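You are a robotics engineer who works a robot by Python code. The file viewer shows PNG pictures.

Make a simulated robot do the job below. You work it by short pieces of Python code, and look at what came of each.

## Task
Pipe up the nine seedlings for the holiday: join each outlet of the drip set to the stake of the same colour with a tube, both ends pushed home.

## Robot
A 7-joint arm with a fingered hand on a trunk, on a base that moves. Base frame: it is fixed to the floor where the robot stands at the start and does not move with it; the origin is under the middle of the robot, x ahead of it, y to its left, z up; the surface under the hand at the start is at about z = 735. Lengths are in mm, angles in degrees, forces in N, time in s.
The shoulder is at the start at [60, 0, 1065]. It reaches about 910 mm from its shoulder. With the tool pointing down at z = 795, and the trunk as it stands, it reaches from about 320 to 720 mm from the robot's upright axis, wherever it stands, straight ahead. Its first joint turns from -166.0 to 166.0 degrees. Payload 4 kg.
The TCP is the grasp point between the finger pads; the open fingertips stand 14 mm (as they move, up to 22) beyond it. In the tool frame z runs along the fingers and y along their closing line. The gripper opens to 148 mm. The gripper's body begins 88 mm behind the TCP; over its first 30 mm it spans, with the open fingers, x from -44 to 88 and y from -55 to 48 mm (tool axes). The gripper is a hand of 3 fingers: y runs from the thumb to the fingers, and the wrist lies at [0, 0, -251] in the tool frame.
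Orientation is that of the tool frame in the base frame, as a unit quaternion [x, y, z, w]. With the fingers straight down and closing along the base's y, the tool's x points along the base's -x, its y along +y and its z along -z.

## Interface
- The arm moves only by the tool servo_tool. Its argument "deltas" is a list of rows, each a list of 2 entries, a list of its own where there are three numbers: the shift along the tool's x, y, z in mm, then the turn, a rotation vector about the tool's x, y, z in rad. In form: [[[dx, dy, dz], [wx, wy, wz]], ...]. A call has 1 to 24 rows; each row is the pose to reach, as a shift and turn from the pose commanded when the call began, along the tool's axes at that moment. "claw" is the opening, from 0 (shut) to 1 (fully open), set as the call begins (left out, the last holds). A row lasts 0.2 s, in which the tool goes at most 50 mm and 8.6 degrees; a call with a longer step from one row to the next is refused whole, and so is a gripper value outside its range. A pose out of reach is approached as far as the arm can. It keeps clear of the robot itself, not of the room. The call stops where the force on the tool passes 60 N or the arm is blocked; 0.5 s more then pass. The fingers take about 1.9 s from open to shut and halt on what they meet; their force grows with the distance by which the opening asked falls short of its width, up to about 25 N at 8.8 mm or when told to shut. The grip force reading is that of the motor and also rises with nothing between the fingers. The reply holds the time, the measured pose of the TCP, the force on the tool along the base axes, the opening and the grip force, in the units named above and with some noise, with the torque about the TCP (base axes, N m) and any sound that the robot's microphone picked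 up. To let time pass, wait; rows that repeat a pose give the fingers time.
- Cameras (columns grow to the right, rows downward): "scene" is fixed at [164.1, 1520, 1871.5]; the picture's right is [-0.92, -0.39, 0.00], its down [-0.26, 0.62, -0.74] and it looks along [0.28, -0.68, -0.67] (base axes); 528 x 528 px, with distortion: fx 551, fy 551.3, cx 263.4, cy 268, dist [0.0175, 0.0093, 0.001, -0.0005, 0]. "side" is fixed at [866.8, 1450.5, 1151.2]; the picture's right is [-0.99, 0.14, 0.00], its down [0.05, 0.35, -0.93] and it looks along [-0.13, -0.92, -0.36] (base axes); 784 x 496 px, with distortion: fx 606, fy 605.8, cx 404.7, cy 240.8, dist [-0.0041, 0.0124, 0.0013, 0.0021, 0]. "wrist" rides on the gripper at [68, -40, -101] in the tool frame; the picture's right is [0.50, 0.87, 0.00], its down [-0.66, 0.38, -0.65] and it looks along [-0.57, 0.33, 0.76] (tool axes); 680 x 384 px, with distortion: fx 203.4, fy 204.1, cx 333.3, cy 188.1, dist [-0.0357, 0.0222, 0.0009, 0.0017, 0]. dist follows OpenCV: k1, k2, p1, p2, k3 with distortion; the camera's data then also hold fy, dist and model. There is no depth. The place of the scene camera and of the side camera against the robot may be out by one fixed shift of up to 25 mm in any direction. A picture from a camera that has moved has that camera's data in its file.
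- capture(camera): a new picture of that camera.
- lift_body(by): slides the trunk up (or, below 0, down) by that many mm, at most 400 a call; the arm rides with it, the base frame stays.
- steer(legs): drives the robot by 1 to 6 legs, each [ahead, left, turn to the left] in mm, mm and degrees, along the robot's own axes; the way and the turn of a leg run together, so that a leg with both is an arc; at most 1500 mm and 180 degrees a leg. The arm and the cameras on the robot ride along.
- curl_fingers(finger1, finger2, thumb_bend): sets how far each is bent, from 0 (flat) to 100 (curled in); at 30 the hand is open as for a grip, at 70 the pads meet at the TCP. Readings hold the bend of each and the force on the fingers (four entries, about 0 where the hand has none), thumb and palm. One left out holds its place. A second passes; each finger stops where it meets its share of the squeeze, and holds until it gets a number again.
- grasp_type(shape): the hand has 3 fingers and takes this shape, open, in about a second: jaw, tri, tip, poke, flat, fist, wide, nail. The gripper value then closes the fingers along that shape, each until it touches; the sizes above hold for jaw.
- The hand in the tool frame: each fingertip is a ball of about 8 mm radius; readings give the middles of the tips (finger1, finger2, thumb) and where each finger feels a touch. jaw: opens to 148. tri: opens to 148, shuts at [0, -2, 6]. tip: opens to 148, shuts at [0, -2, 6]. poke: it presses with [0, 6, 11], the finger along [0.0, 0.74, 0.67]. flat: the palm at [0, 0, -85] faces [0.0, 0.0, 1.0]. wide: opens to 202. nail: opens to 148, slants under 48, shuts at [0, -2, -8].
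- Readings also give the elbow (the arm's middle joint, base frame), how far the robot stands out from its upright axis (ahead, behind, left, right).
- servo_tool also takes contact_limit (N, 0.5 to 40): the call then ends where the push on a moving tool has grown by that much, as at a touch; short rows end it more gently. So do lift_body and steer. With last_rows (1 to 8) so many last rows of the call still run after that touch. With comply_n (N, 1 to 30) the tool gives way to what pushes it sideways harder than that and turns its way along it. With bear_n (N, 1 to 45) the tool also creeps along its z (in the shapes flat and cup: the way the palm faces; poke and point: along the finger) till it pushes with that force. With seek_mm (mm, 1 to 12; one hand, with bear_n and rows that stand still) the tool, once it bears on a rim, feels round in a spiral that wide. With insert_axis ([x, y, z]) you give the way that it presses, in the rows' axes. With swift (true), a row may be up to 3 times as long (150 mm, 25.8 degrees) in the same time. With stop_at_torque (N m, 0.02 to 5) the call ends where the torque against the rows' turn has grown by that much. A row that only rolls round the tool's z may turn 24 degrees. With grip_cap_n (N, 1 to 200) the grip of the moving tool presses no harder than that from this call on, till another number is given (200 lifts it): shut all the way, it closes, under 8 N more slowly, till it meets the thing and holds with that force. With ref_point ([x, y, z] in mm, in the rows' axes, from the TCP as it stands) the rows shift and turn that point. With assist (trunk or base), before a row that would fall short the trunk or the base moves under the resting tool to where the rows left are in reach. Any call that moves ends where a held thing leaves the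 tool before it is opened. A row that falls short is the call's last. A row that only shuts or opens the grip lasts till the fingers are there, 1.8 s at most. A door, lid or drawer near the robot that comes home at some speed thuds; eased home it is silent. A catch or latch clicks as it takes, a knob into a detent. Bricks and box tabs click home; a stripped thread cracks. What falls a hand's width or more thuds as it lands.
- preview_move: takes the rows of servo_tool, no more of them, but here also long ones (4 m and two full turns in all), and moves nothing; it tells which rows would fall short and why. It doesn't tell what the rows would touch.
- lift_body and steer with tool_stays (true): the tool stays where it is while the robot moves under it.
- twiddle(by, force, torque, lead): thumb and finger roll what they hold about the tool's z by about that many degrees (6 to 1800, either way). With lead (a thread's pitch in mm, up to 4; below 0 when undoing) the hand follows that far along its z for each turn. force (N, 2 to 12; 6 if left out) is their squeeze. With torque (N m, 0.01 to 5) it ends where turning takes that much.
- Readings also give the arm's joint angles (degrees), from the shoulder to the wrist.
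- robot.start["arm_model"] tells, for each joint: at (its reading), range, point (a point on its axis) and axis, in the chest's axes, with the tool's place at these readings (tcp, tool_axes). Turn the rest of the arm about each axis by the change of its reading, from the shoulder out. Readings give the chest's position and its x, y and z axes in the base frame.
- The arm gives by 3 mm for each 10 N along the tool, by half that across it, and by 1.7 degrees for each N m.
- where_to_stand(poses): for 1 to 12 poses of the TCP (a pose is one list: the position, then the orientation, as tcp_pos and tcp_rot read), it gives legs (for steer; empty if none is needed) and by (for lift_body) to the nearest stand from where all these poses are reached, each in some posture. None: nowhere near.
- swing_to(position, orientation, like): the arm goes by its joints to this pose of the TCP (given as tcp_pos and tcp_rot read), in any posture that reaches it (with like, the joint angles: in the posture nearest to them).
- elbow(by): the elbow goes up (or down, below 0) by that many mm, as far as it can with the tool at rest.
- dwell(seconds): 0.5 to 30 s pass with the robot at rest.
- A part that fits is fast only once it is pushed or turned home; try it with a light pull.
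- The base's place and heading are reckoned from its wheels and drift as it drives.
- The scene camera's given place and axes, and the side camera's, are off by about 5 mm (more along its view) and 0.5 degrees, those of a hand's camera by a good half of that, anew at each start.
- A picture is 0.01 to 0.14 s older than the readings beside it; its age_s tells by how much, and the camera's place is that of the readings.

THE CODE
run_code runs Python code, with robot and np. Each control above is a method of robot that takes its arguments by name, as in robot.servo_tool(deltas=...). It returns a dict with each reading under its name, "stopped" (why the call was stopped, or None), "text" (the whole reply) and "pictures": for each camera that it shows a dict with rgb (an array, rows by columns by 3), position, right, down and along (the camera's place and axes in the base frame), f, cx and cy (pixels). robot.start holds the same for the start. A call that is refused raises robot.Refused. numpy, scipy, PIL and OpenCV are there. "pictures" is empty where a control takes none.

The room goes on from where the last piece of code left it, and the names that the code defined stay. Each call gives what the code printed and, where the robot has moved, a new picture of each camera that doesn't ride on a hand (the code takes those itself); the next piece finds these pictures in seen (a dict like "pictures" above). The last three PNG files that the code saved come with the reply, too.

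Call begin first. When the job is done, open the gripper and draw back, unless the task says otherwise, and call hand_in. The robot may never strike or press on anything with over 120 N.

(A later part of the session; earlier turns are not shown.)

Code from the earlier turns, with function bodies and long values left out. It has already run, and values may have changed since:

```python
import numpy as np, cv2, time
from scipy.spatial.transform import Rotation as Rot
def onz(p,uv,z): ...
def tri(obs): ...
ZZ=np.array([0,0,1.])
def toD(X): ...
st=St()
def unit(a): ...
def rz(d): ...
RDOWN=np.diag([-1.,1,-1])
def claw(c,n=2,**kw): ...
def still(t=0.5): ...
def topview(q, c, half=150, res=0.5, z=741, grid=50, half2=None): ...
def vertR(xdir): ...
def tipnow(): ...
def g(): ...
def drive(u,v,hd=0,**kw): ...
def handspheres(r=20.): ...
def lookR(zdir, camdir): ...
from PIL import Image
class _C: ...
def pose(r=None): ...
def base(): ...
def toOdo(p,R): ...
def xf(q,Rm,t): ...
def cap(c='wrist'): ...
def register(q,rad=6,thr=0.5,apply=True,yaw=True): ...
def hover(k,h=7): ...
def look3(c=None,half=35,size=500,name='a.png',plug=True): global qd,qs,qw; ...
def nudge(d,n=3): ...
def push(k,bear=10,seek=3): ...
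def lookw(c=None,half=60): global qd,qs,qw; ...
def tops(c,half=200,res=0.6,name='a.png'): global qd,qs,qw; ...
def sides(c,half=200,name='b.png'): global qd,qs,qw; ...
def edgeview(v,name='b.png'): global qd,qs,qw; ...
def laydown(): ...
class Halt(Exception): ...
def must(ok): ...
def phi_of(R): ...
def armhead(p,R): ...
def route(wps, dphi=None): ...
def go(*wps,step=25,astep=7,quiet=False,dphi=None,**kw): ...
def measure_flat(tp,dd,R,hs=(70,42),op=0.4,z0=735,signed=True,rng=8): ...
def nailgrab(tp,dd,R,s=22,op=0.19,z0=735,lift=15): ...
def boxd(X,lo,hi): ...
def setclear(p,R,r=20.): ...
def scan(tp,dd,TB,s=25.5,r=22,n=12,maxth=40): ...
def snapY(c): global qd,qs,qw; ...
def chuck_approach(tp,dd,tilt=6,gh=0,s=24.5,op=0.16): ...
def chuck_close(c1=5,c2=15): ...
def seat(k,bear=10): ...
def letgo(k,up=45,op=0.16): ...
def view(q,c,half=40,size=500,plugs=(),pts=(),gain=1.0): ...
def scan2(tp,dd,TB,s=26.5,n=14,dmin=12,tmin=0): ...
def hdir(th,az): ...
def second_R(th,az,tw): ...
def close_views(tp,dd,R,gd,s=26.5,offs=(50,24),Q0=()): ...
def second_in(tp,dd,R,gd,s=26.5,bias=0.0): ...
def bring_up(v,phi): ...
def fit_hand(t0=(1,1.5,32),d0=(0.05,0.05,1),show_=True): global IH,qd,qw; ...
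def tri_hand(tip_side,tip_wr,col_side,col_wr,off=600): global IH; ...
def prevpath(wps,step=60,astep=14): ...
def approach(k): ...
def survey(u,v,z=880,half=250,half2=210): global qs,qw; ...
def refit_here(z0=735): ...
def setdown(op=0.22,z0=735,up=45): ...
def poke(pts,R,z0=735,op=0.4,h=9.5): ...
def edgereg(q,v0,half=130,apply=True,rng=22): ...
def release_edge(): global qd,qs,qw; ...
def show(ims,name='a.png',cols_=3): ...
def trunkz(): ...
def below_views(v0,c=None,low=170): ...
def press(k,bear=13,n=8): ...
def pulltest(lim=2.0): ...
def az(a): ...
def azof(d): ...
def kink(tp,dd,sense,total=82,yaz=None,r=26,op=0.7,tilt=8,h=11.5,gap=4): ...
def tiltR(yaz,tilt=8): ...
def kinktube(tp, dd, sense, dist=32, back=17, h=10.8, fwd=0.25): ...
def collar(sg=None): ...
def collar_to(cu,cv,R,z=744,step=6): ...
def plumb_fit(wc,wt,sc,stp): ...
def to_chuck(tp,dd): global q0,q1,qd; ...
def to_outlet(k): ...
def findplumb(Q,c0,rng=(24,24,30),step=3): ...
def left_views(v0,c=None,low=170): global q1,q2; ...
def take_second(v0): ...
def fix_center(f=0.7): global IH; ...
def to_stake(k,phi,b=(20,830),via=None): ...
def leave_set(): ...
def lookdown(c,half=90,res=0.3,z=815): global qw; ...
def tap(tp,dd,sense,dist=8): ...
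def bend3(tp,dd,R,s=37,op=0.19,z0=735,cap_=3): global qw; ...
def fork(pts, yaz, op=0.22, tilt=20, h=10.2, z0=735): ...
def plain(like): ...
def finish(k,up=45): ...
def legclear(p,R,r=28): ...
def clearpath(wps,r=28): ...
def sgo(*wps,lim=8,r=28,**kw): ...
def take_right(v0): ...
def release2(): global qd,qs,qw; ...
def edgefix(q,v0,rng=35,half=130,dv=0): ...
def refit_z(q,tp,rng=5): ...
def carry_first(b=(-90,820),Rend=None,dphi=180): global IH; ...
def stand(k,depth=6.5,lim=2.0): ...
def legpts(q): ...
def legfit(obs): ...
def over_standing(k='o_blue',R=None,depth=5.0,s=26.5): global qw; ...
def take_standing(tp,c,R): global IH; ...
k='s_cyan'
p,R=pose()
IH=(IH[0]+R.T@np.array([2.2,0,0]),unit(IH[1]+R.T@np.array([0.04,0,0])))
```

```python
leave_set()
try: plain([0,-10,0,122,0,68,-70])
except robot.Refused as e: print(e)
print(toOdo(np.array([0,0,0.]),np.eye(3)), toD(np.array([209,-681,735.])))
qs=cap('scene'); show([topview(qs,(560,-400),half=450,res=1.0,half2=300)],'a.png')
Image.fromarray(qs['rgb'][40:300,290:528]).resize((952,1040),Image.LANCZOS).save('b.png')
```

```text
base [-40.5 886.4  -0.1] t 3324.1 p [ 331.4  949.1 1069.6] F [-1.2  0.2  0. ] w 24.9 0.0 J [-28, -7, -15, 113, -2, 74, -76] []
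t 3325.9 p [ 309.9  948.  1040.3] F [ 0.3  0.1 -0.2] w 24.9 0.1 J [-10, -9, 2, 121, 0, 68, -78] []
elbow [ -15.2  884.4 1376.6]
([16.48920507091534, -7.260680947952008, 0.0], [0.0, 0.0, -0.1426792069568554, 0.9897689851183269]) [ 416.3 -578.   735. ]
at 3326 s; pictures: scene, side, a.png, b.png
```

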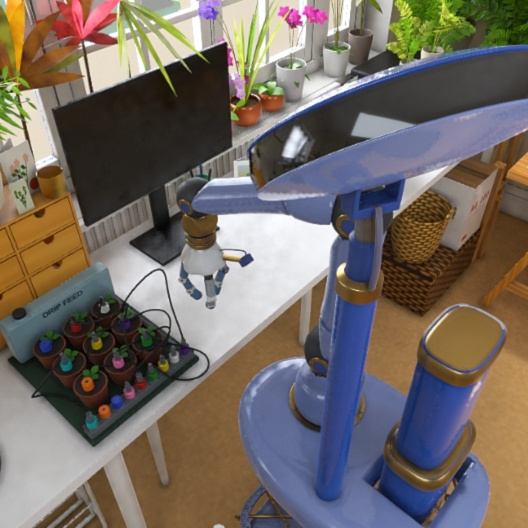

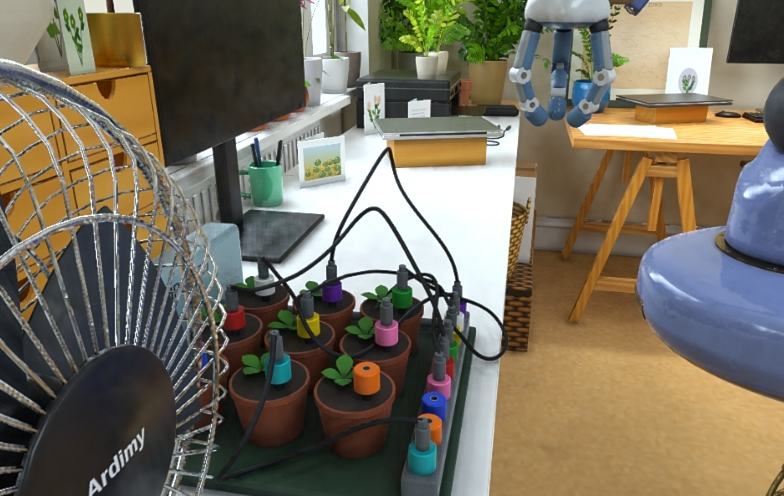

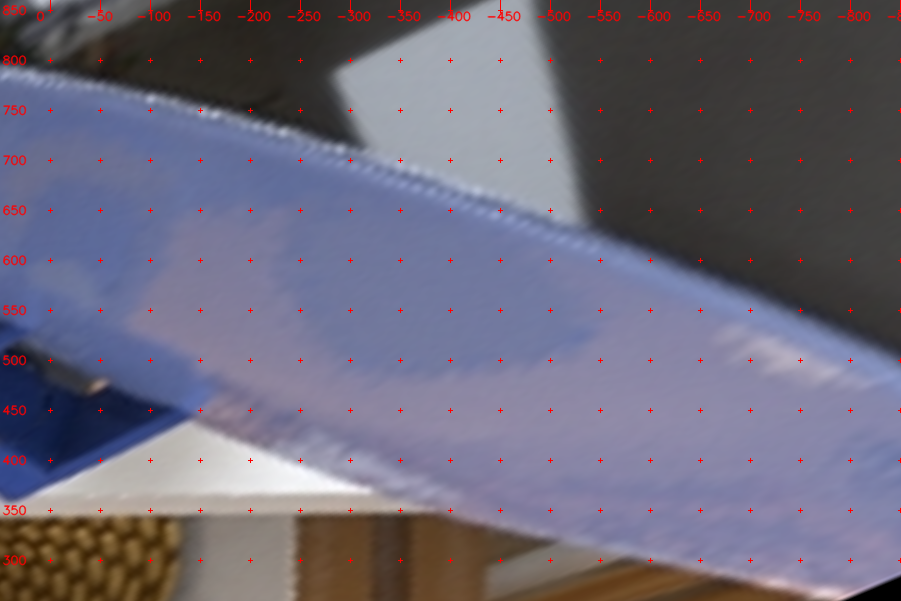

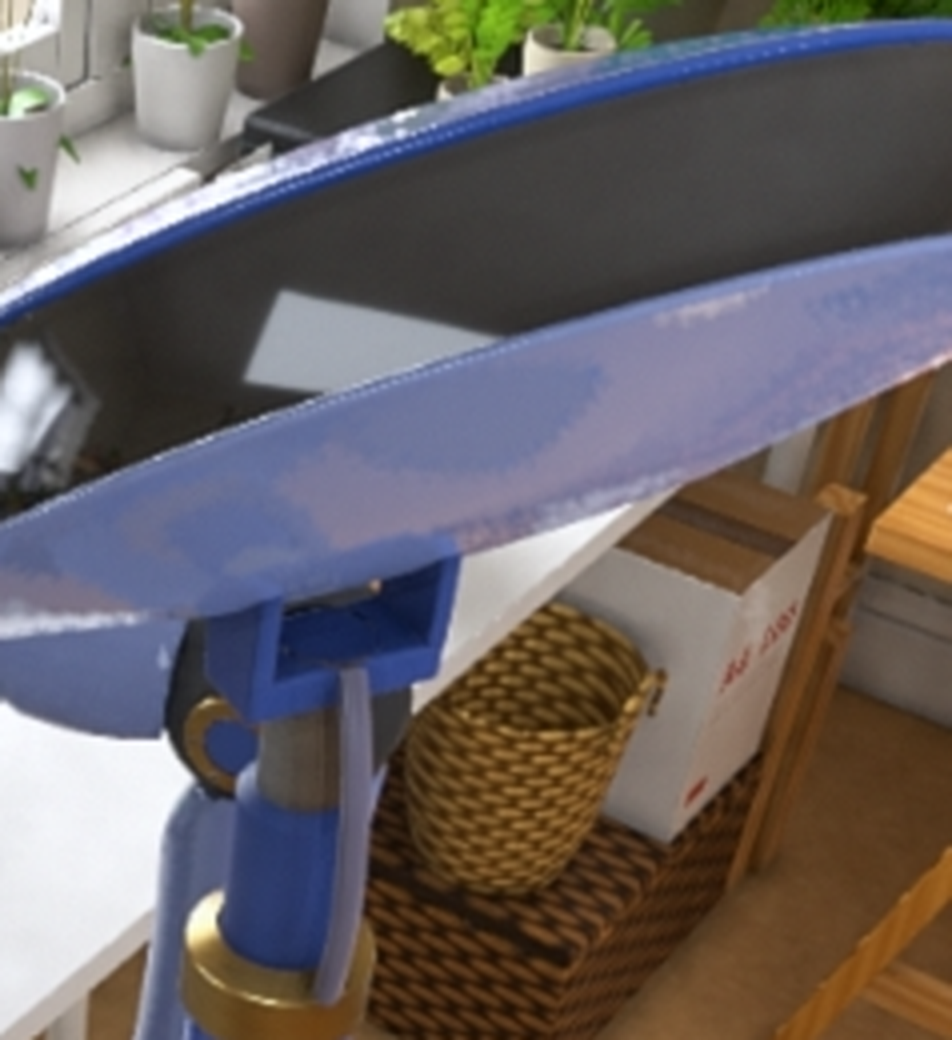

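```python
print({k_:v for k_,v in st.r.items() if 'stand' in k_ or 'out' in k_})
drive(-55,-80); claw(1.0,n=1); go(((390,-330,1000),lookR(unit((-0.2,0,-0.97)),(-1,0,0))),step=25); still()
qw=cap('wrist'); qs=cap('scene'); edgereg(qw,-330,half=200,apply=False,rng=40)
Image.fromarray(qw['rgb']).resize((1360,768),Image.LANCZOS).save('a.png')
show([topview(qw,(560,-400),half=400,res=0.8,half2=260)],'b.png')
```

```text
{'stands out': [407.0, 338.0, 305.0, 314.0]}
base [-42.3 -81.5   1.2] t 3331.9 p [ 303.7  -13.1 1040.4] F [ 0.  -0.1  0.4] w 24.9 0.0 J [-10, -9, 2, 121, 0, 68, -78] []
t 3337.0 p [ 391.4 -329.9 1000.7] F [ 0.2 -0.6  0.1] w 147.2 0.0 J [17, 26, -20, 86, 2, 79, -96] []
edge at 382.4 slope -0.69 deg, n=137, inside False, span 396
at 3337 s; pictures: scene, side, a.png, b.png
```

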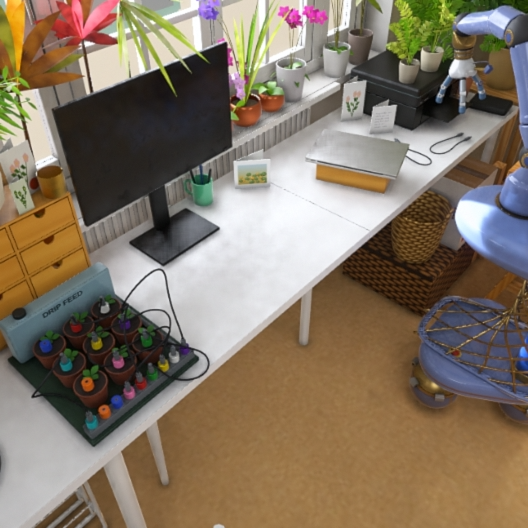

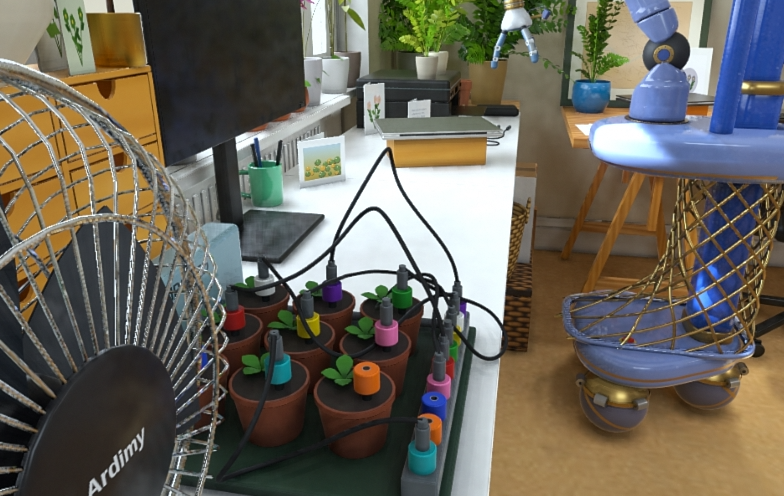

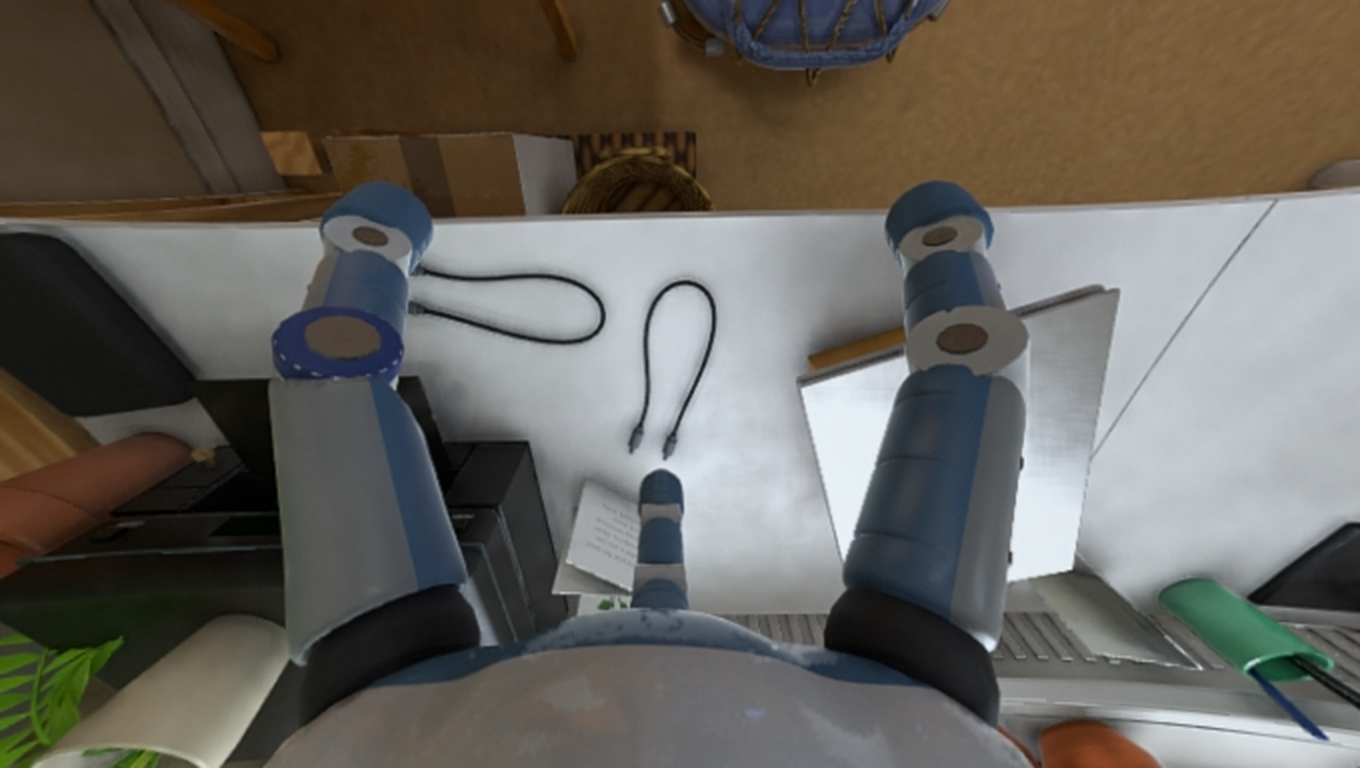

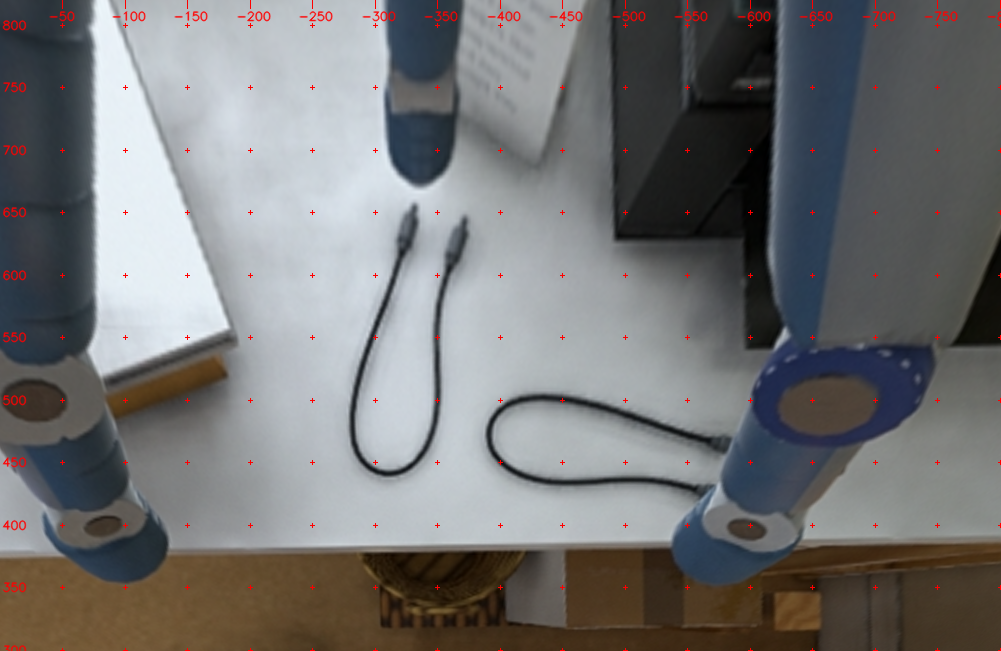

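```python
edgefix(qw,-330,rng=40,half=200); qA=cap('wrist'); print(base(),pose()[0])
go(((400,-470,930),lookR(unit((-0.2,0,-0.97)),(-1,0,0))),step=20); still()
qw=cap('wrist'); qB=qw; qs=cap('scene'); edgereg(qw,-450,half=150,apply=False,rng=30)
Image.fromarray(qw['rgb']).resize((1360,768),Image.LANCZOS).save('a.png')
show([topview(qw,(520,-450),half=300,res=0.6,half2=240)],'b.png')
```

```text
edge at 382.4 slope -0.69 deg, n=137, inside False, span 396
(-62.70643657606239, -76.22704656452551, 0.5176047819068006) [ 368.  -329.8 1000.6]
t 3339.7 p [ 398.2 -471.   926.8] F [ 0.4 -0.5 -0.8] w 147.2 0.0 J [33, 51, -18, 57, 6, 83, -106] []
edge at 361.6 slope -0.19 deg, n=143, inside False, span 300
at 3340 s; pictures: scene, side, a.png, b.png
```

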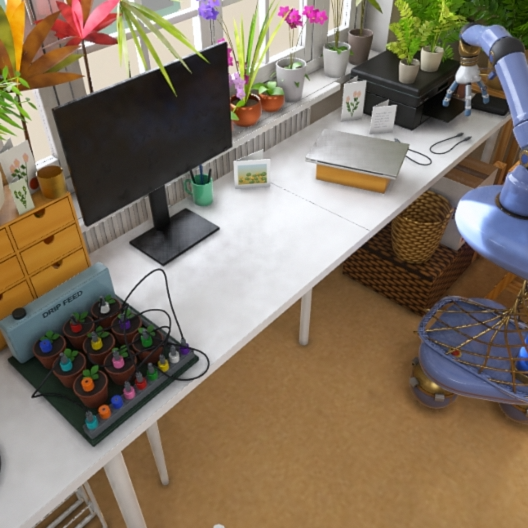

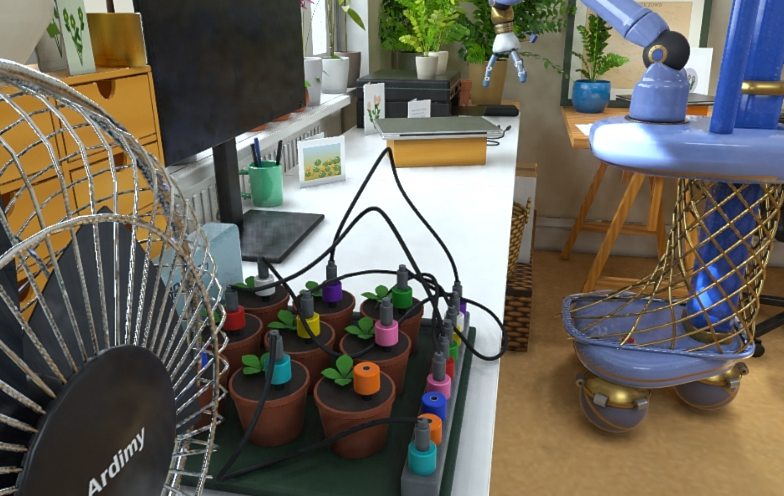

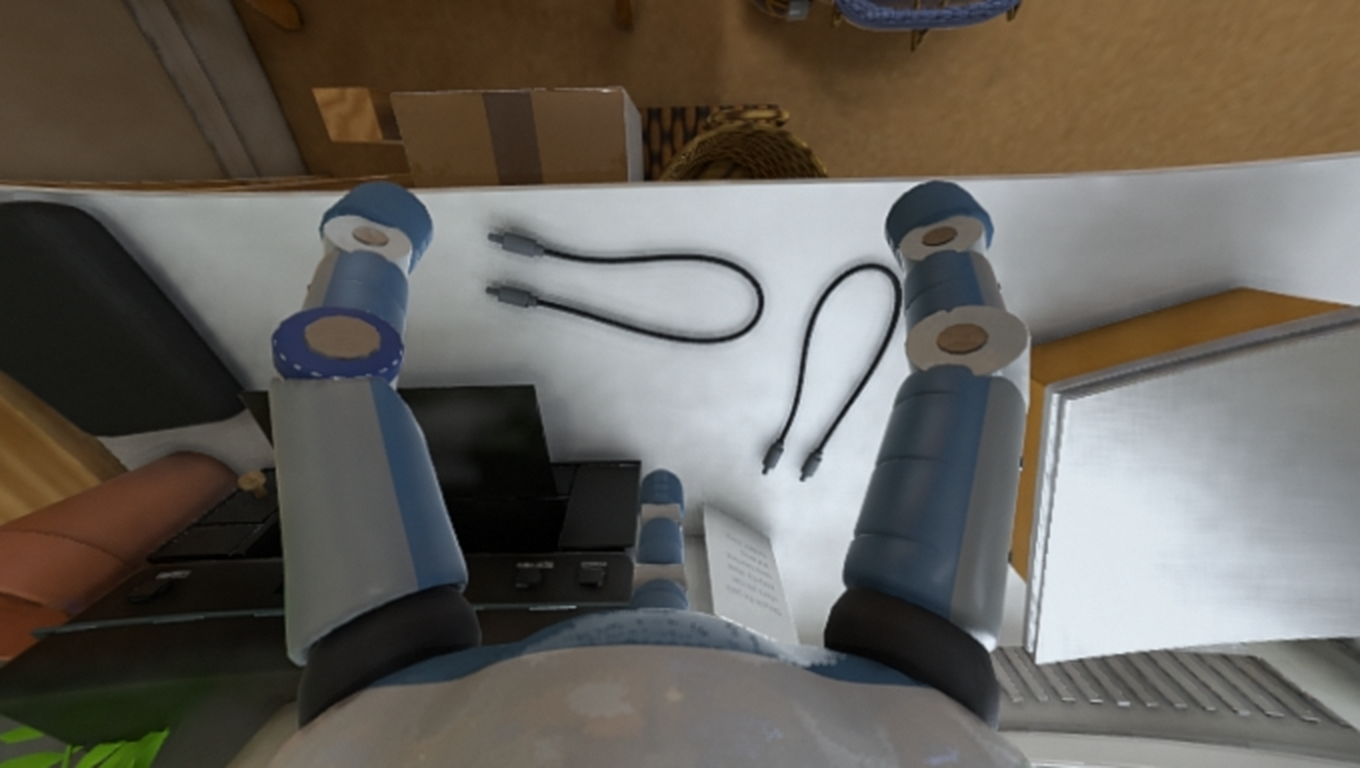

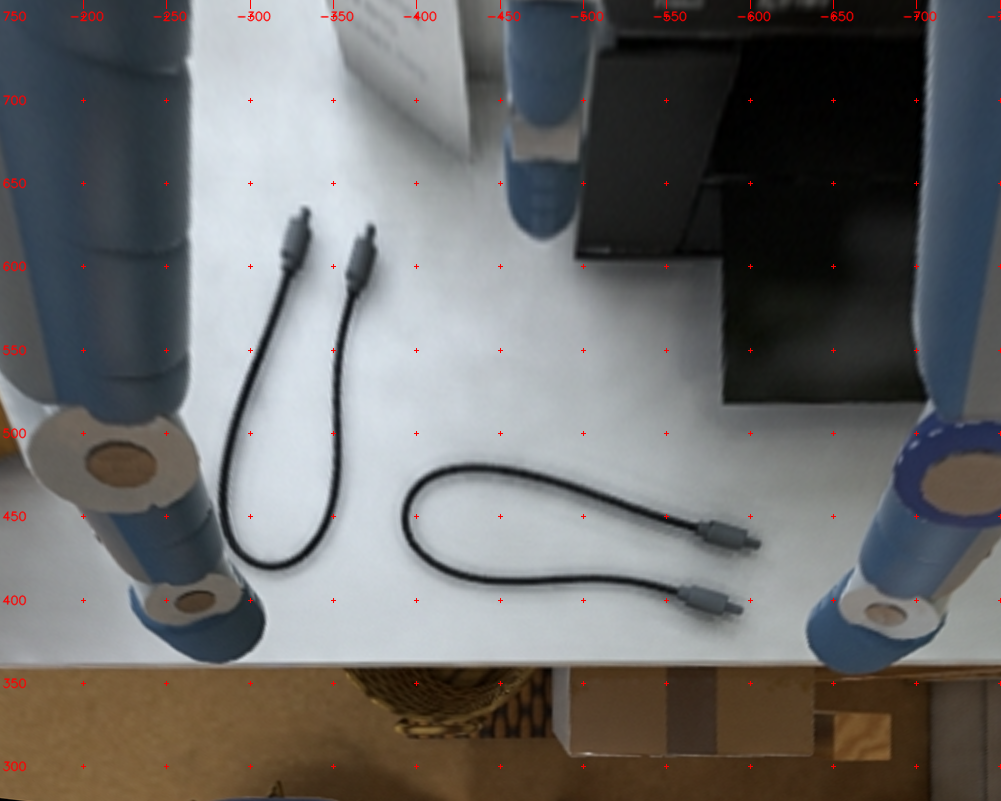

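```python
def t2(a,b): 
    X,e=tri([(qA,np.array(a)/2-0.25),(qB,np.array(b)/2-0.25)]); return X.round(),np.round(np.abs(e).max(),1)
for n,a,b in [('box L',(513,132),(622,86)),('box R',(326,137),(390,92)),('post',(262,132),(312,88)),('post2',(307,132),(368,88)),('handle',(635,155),(750,115)),('tray',(418,377),(534,386)),('laptop',(798,380),(1044,388)),('lapbox',(812,368),(1030,347)),('card',(585,480),(703,505)),('trestle',(568,55),(625,27)),('chest',(695,132),(782,105)),('printer',(527,441),(641,461))]:
    print(n,t2(a,b))
```

```text
box L (array([ 286., -506.,  572.]), np.float64(0.5))
box R (array([ 285., -739.,  557.]), np.float64(0.0))
post (array([ 280., -826.,  541.]), np.float64(0.1))
post2 (array([ 280., -764.,  550.]), np.float64(0.4))
handle (array([ 310., -370.,  514.]), np.float64(0.9))
tray (array([ 491., -565.,  788.]), np.float64(0.5))
laptop (array([ 482., -217.,  818.]), np.float64(0.3))
lapbox (array([ 482., -193.,  777.]), np.float64(5.9))
card (array([ 660., -433.,  747.]), np.float64(0.2))
trestle (array([ 122., -541.,   13.]), np.float64(1.1))
chest (array([ 280., -276.,  273.]), np.float64(0.4))
printer (array([ 600., -493.,  747.]), np.float64(0.4))
at 3340 s; pictures: none, as the robot has not moved
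```

```python
go(((350,-330,1000),lookR(unit((-0.2,0,-0.97)),(-1,0,0))),((345,-90,980),lookR(unit((-0.2,0,-0.97)),(-1,0,0))),step=25,quiet=True); still()
qC=cap('wrist'); edgereg(qC,-90,half=200,apply=False,rng=30)
Image.fromarray(qC['rgb']).resize((1360,768),Image.LANCZOS).save('a.png')
```

```text
edge at 356.0 slope -0.15 deg, n=184, inside False, span 400
at 3344 s; pictures: scene, side, a.png
```

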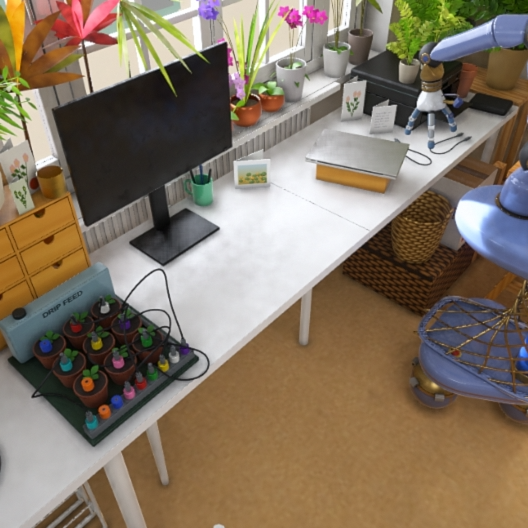

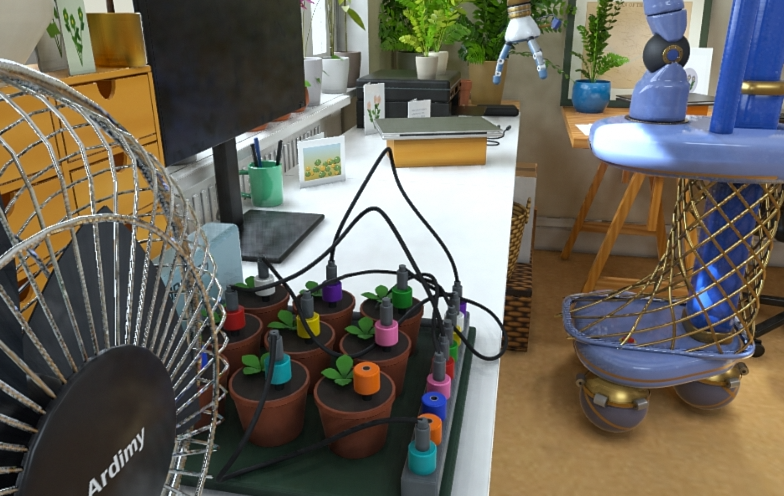

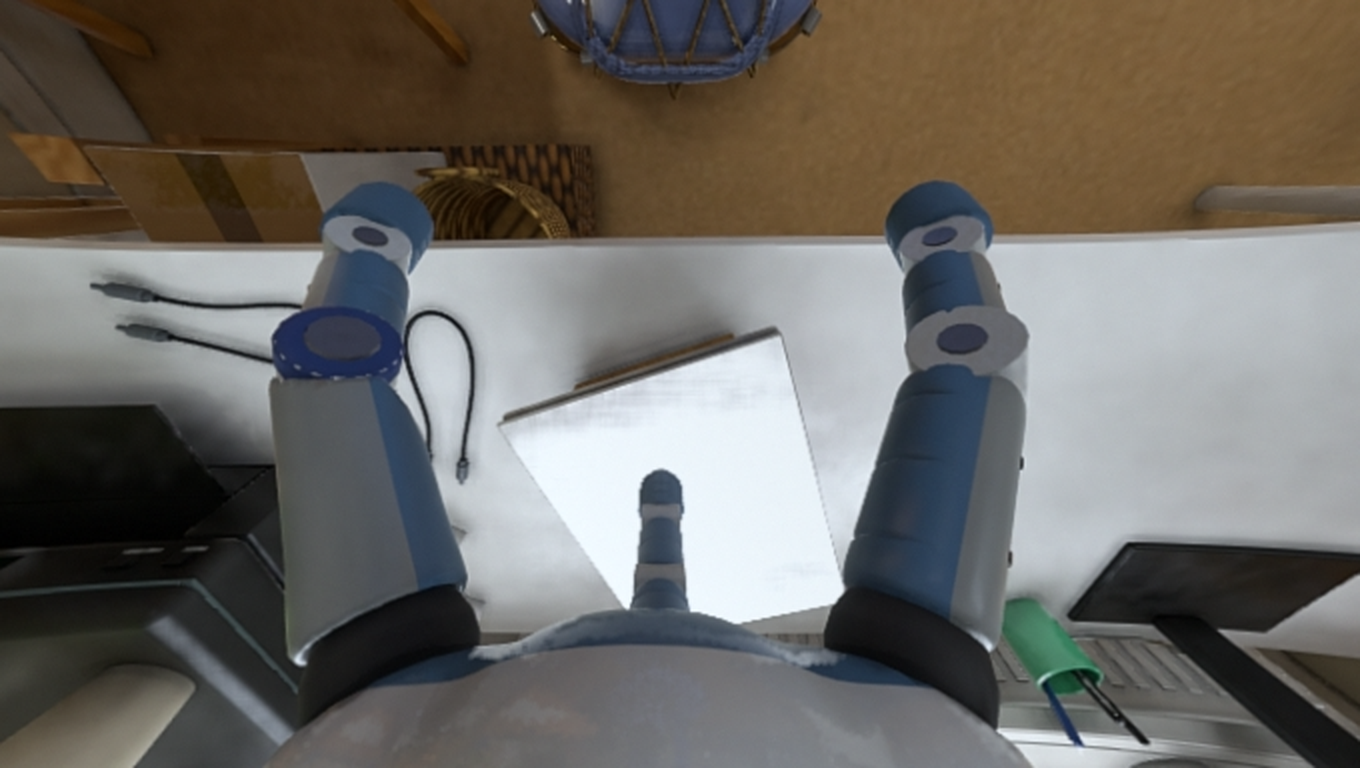

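```python
def t3(a,c_):
    X,e=tri([(qA,np.array(a)/2-0.25),(qC,np.array(c_)/2-0.25)]); return X.round(),np.round(np.abs(e).max(),1)
LP1=t3((1120,290),(780,333)); LP2=t3((798,380),(498,424)); LPb=t3((1101,286),(775,327)); print(LP1,LP2,LPb)
print('box',onz(qC,np.array((732,335))/2,735),onz(qC,np.array((576,386))/2,735))
print('edge top',onz(qC,np.array((680,246))/2,735))
def fingerR(faz,fi=1,tilt=12):
    # hand upright with finger fi (0,1,thumb=2) toward azimuth faz, the wrist leaning away from that finger
    a=(30,150,270)[fi]; R=RDOWN@rz(180-faz-a)
    return Rot.from_rotvec(np.cross(ZZ,az(faz+180))*np.radians(tilt)).as_matrix()@R
for tl in (12,20,28):
    R=fingerR(0,1,tl); S=handspheres(60); X=S[:,:3]@R.T; tipo=R@np.array([-52,30,6.]); X=X-tipo+np.array([410,0,744])
    hi=(X[:,2]+S[:,3]>780)&(X[:,2]-S[:,3]<835); lo=X[:,2]-S[:,3]<737
    print(tl,'max u at laptop height %.0f'%(X[hi,0]+S[hi,3]).max(),'low spheres',np.round(np.c_[X[lo],S[lo,3]][X[lo,0]<390][:,[0,2,3]]).tolist()[:4], 'wrist',(R@np.array([0,0,-251])-tipo+np.array([410,0,744])).round())
```

```text
(array([398.,  -9., 839.]), np.float64(1.2)) (array([ 474., -223.,  835.]), np.float64(0.9)) (array([399.,  -9., 827.]), np.float64(1.1))
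box [443.8 -24.4 735. ] [ 500.6 -182.4  735. ]
edge top [359.6 -75.6 735. ]
12 max u at laptop height 427 low spheres [[321.0, 726.0, 10.0], [318.0, 730.0, 10.0], [315.0, 734.0, 10.0], [312.0, 738.0, 10.0]] wrist [298.   0. 983.]
20 max u at laptop height 423 low spheres [[324.0, 714.0, 10.0], [321.0, 717.0, 10.0], [318.0, 721.0, 10.0], [314.0, 724.0, 10.0]] wrist [266.   0. 965.]
28 max u at laptop height 420 low spheres [[329.0, 702.0, 10.0], [325.0, 705.0, 10.0], [322.0, 708.0, 10.0], [318.0, 711.0, 10.0]] wrist [236.   0. 943.]
at 3344 s; pictures: none, as the robot has not moved
```

```python
claw(0.4,n=1); go(((350,-330,960),RDOWN@rz(40)),step=25,quiet=True); drive(-60,-165)
dd=unit([-0.27,-0.96,0]); R=vertR(-dd); CS=1; print(phi_of(R))
go(((385,-520,900),R),((395,-572,850),R),step=20,quiet=True); still(); qw=cap('wrist'); edgereg(qw,-520,half=90,rng=20); qw=cap('wrist')
show([topview(qw,(430,-540),half=120,res=0.4,half2=110)],'b.png'); print(st.r['joint angles'],toD(st.r['elbow']))
```

```text
base [ -58.6 -160.8    0.5] t 3350.7 p [ 354.6 -419.   962.2] F [-0.  -0.9  0. ] w 58.3 0.1 J [18, 19, -23, 103, 9, 60, -93] []
105.70863782901574
edge at 361.5 slope 0.04 deg, n=61, inside True, span 124
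[29.1, 50.9, -29.6, 74.2, 26.0, 61.6, -45.8] [ 292.6 -309.8 1225.8]
at 3354 s; pictures: scene, side, b.png
```

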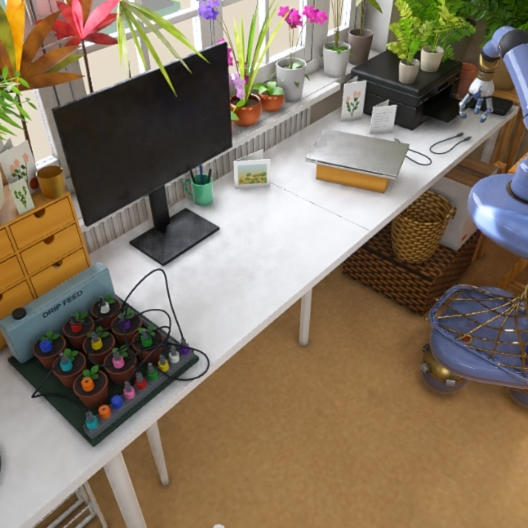

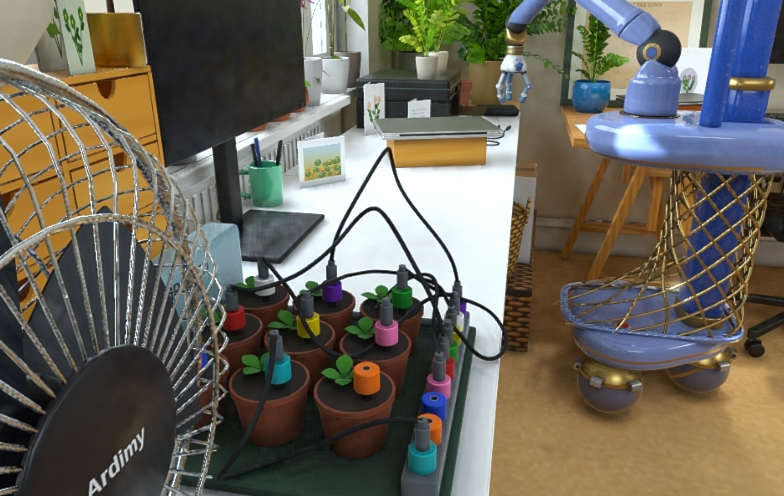

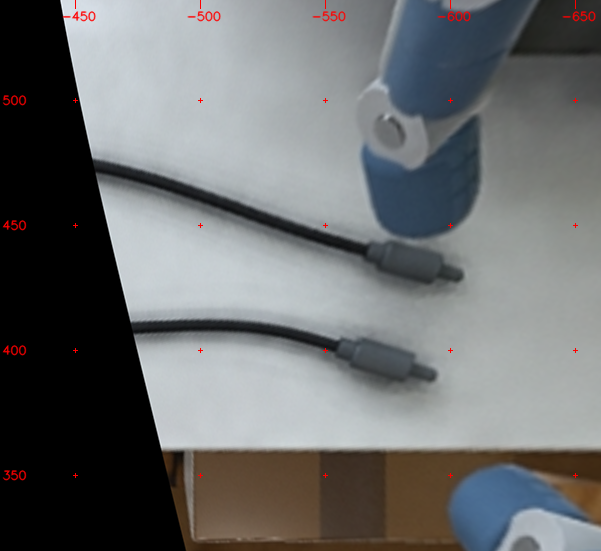

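```python
tp,dd,s_=measure_flat((390,-595),unit([-0.27,-0.96,0]),R,hs=(65,42),op=0.35); R=vertR(-dd)
if s_>2.5:
    ok=nailgrab(tp,dd,R,op=0.17,lift=10); print(ok); still(); qw=cap('wrist')
    show([view(qw,pose()[0],50,500,gain=1.2),cv2.resize(topview(qw,(430,-560),half=120,res=0.48),(500,500))],'b.png')
```

```text
[ 390.2 -593.2  742. ] [-0.286, -0.958, 0.0] 3.84
[ 391.3 -593.3  742. ] [-0.28, -0.96, 0.0] 3.62
touch z 0.9 [[16.6, 6.9, 0.8], None, [-0.3, -21.6, -0.5]]
err 3.9 0.0 t 3371.5 p [ 400.4 -572.3  741.5] F [-0.7  0.7  1.1] w 11.5 3.7 J [31, 62, -26, 73, 30, 51, -47] ['touch: [[8.1, 3.4, -8.6], [-9.0, 1.2, -8.9], [-1.2, -11.2, -7.5]]']
w 10.7 [[10.1, 6.9, -8.7], [-8.6, 5.6, -10.1], [-0.6, -13.8, -7.7]] [4.4, 2.5, 0.0, 0.0, 5.6, 0.0] [[6.3, 2.2, -8.3], [-7.5, 1.4, -9.7], [-1.2, -11.8, -7.8]]
True
at 3373 s; pictures: scene, side, a.png, b.png
```

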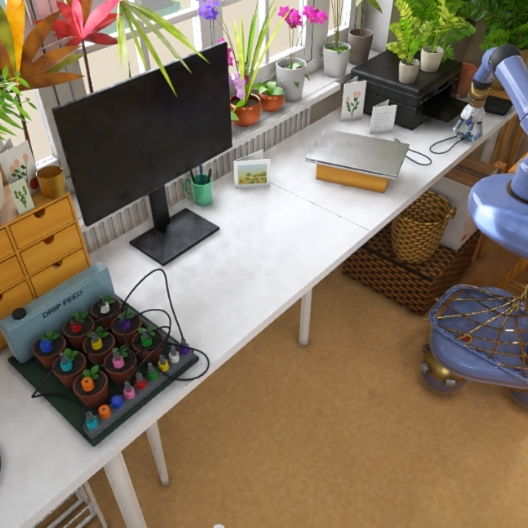

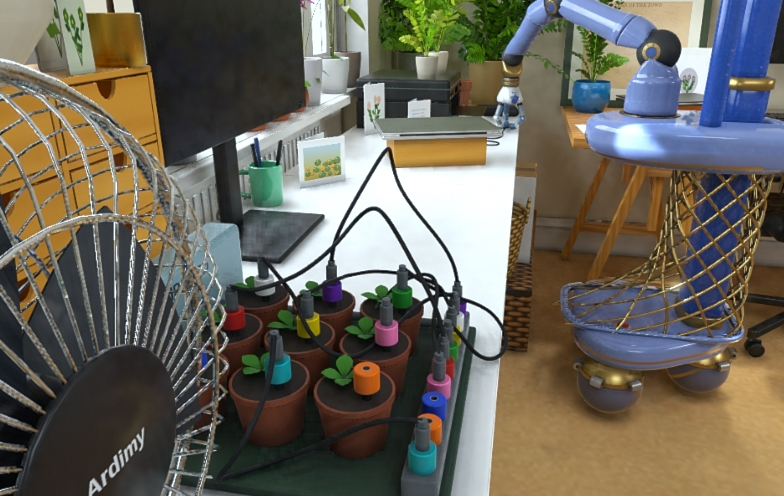

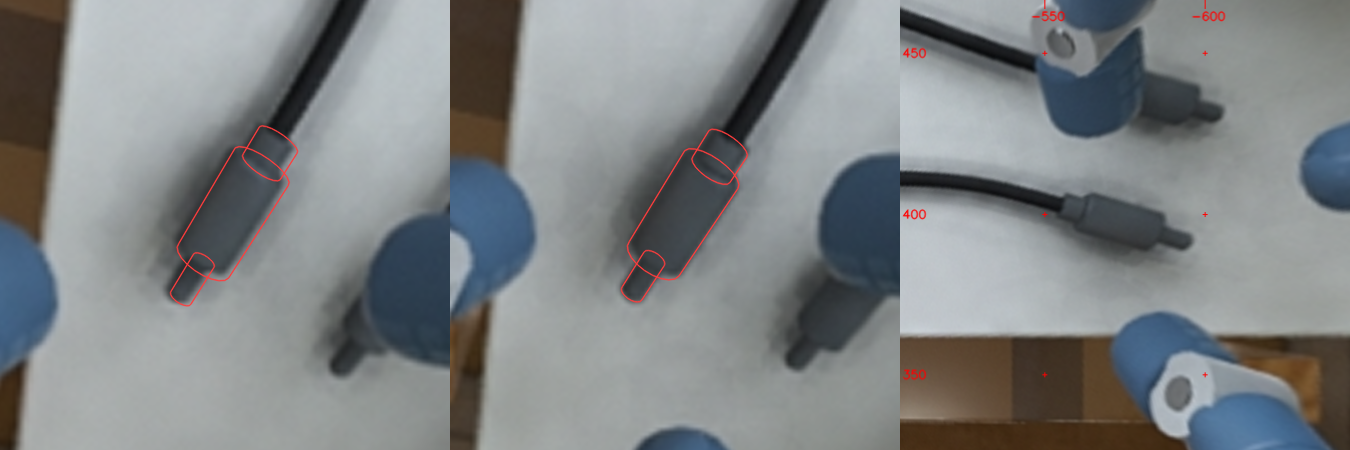

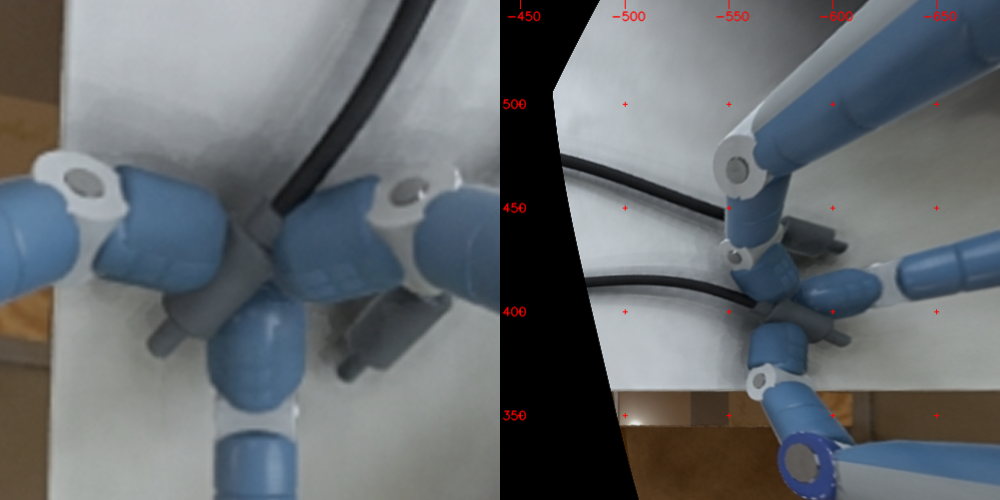

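```python
p,R=pose(); c0=collar(); print(c0); ims=[]
for ph in (150,195,235):
    collar_to(392,-550,RDOWN@rz(ph),z=753,step=6); still(); g(); q=cap('wrist'); ims.append(cv2.resize(topview(q,(420,-520),half=110,res=0.44,z=745),(500,500)))
show(ims,'a.png'); print(st.r['joint angles'])
```

```text
[ 401.7 -555.1  749.6]
collar [ 391.3 -550.4  761.1]
w 10.6 [[10.1, 6.9, -8.7], [-8.6, 5.6, -10.1], [-0.6, -13.8, -7.7]] [4.3, 2.5] 5.6
collar [ 394.  -549.4  761.7]
w 10.6 [[8.9, 7.5, -9.0], [-8.6, 5.6, -10.1], [-0.6, -13.8, -7.7]] [4.2, 2.7] 5.6
collar [ 391.5 -550.7  759.6]
w 10.6 [[8.9, 7.5, -9.0], [-8.6, 5.6, -10.1], [-0.6, -13.8, -7.7]] [4.0, 2.8] 5.6
[14.4, 64.4, -49.8, 85.4, 55.6, 56.9, 65.6]
at 3382 s; pictures: scene, side, a.png
```

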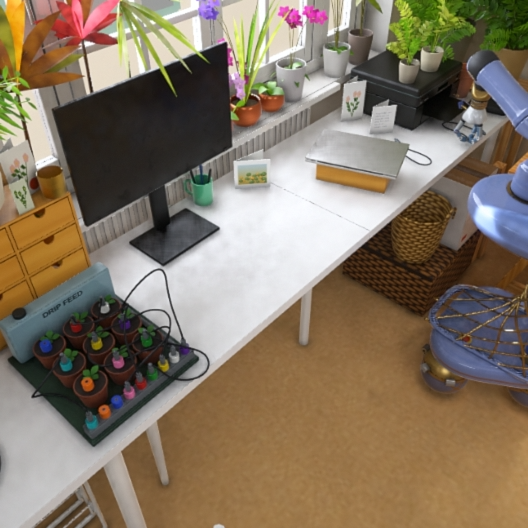

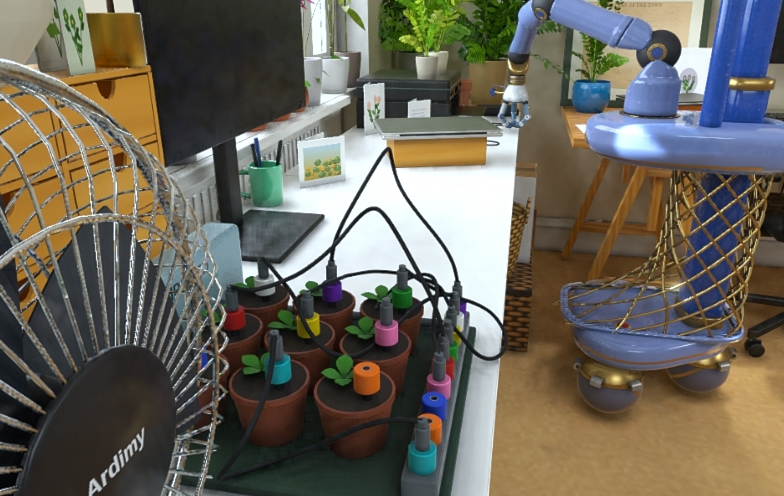

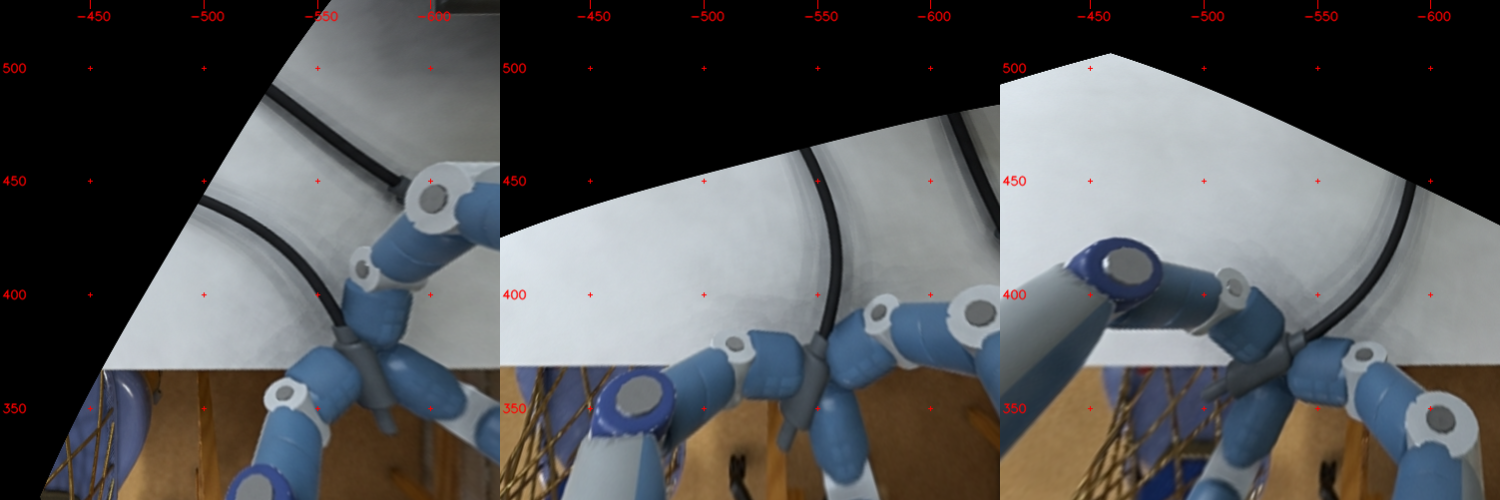

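```python
qs0=cap('scene'); qw0=cap('wrist')
collar_to(395,-520,RDOWN@rz(170),z=750,step=6); collar_to(395,-470,RDOWN@rz(110),z=750,step=6); still(); g()
qs=cap('scene'); qw=cap('wrist')
show([topview(qs0,(500,-520),half=200,res=0.8),topview(qs,(500,-520),half=200,res=0.8),topview(qw,(500,-520),half=200,res=0.8)],'a.png')
Image.fromarray(qw['rgb']).resize((1360,768),Image.LANCZOS).save('b.png')
```

```text
collar [ 394.  -517.9  759.7]
collar [ 395.  -471.9  757.9]
w 9.2 [[8.5, 6.6, -9.1], [-8.6, 5.6, -10.1], [-0.6, -13.8, -7.7]] [5.2, 3.2] 7.0
at 3389 s; pictures: scene, side, a.png, b.png
```

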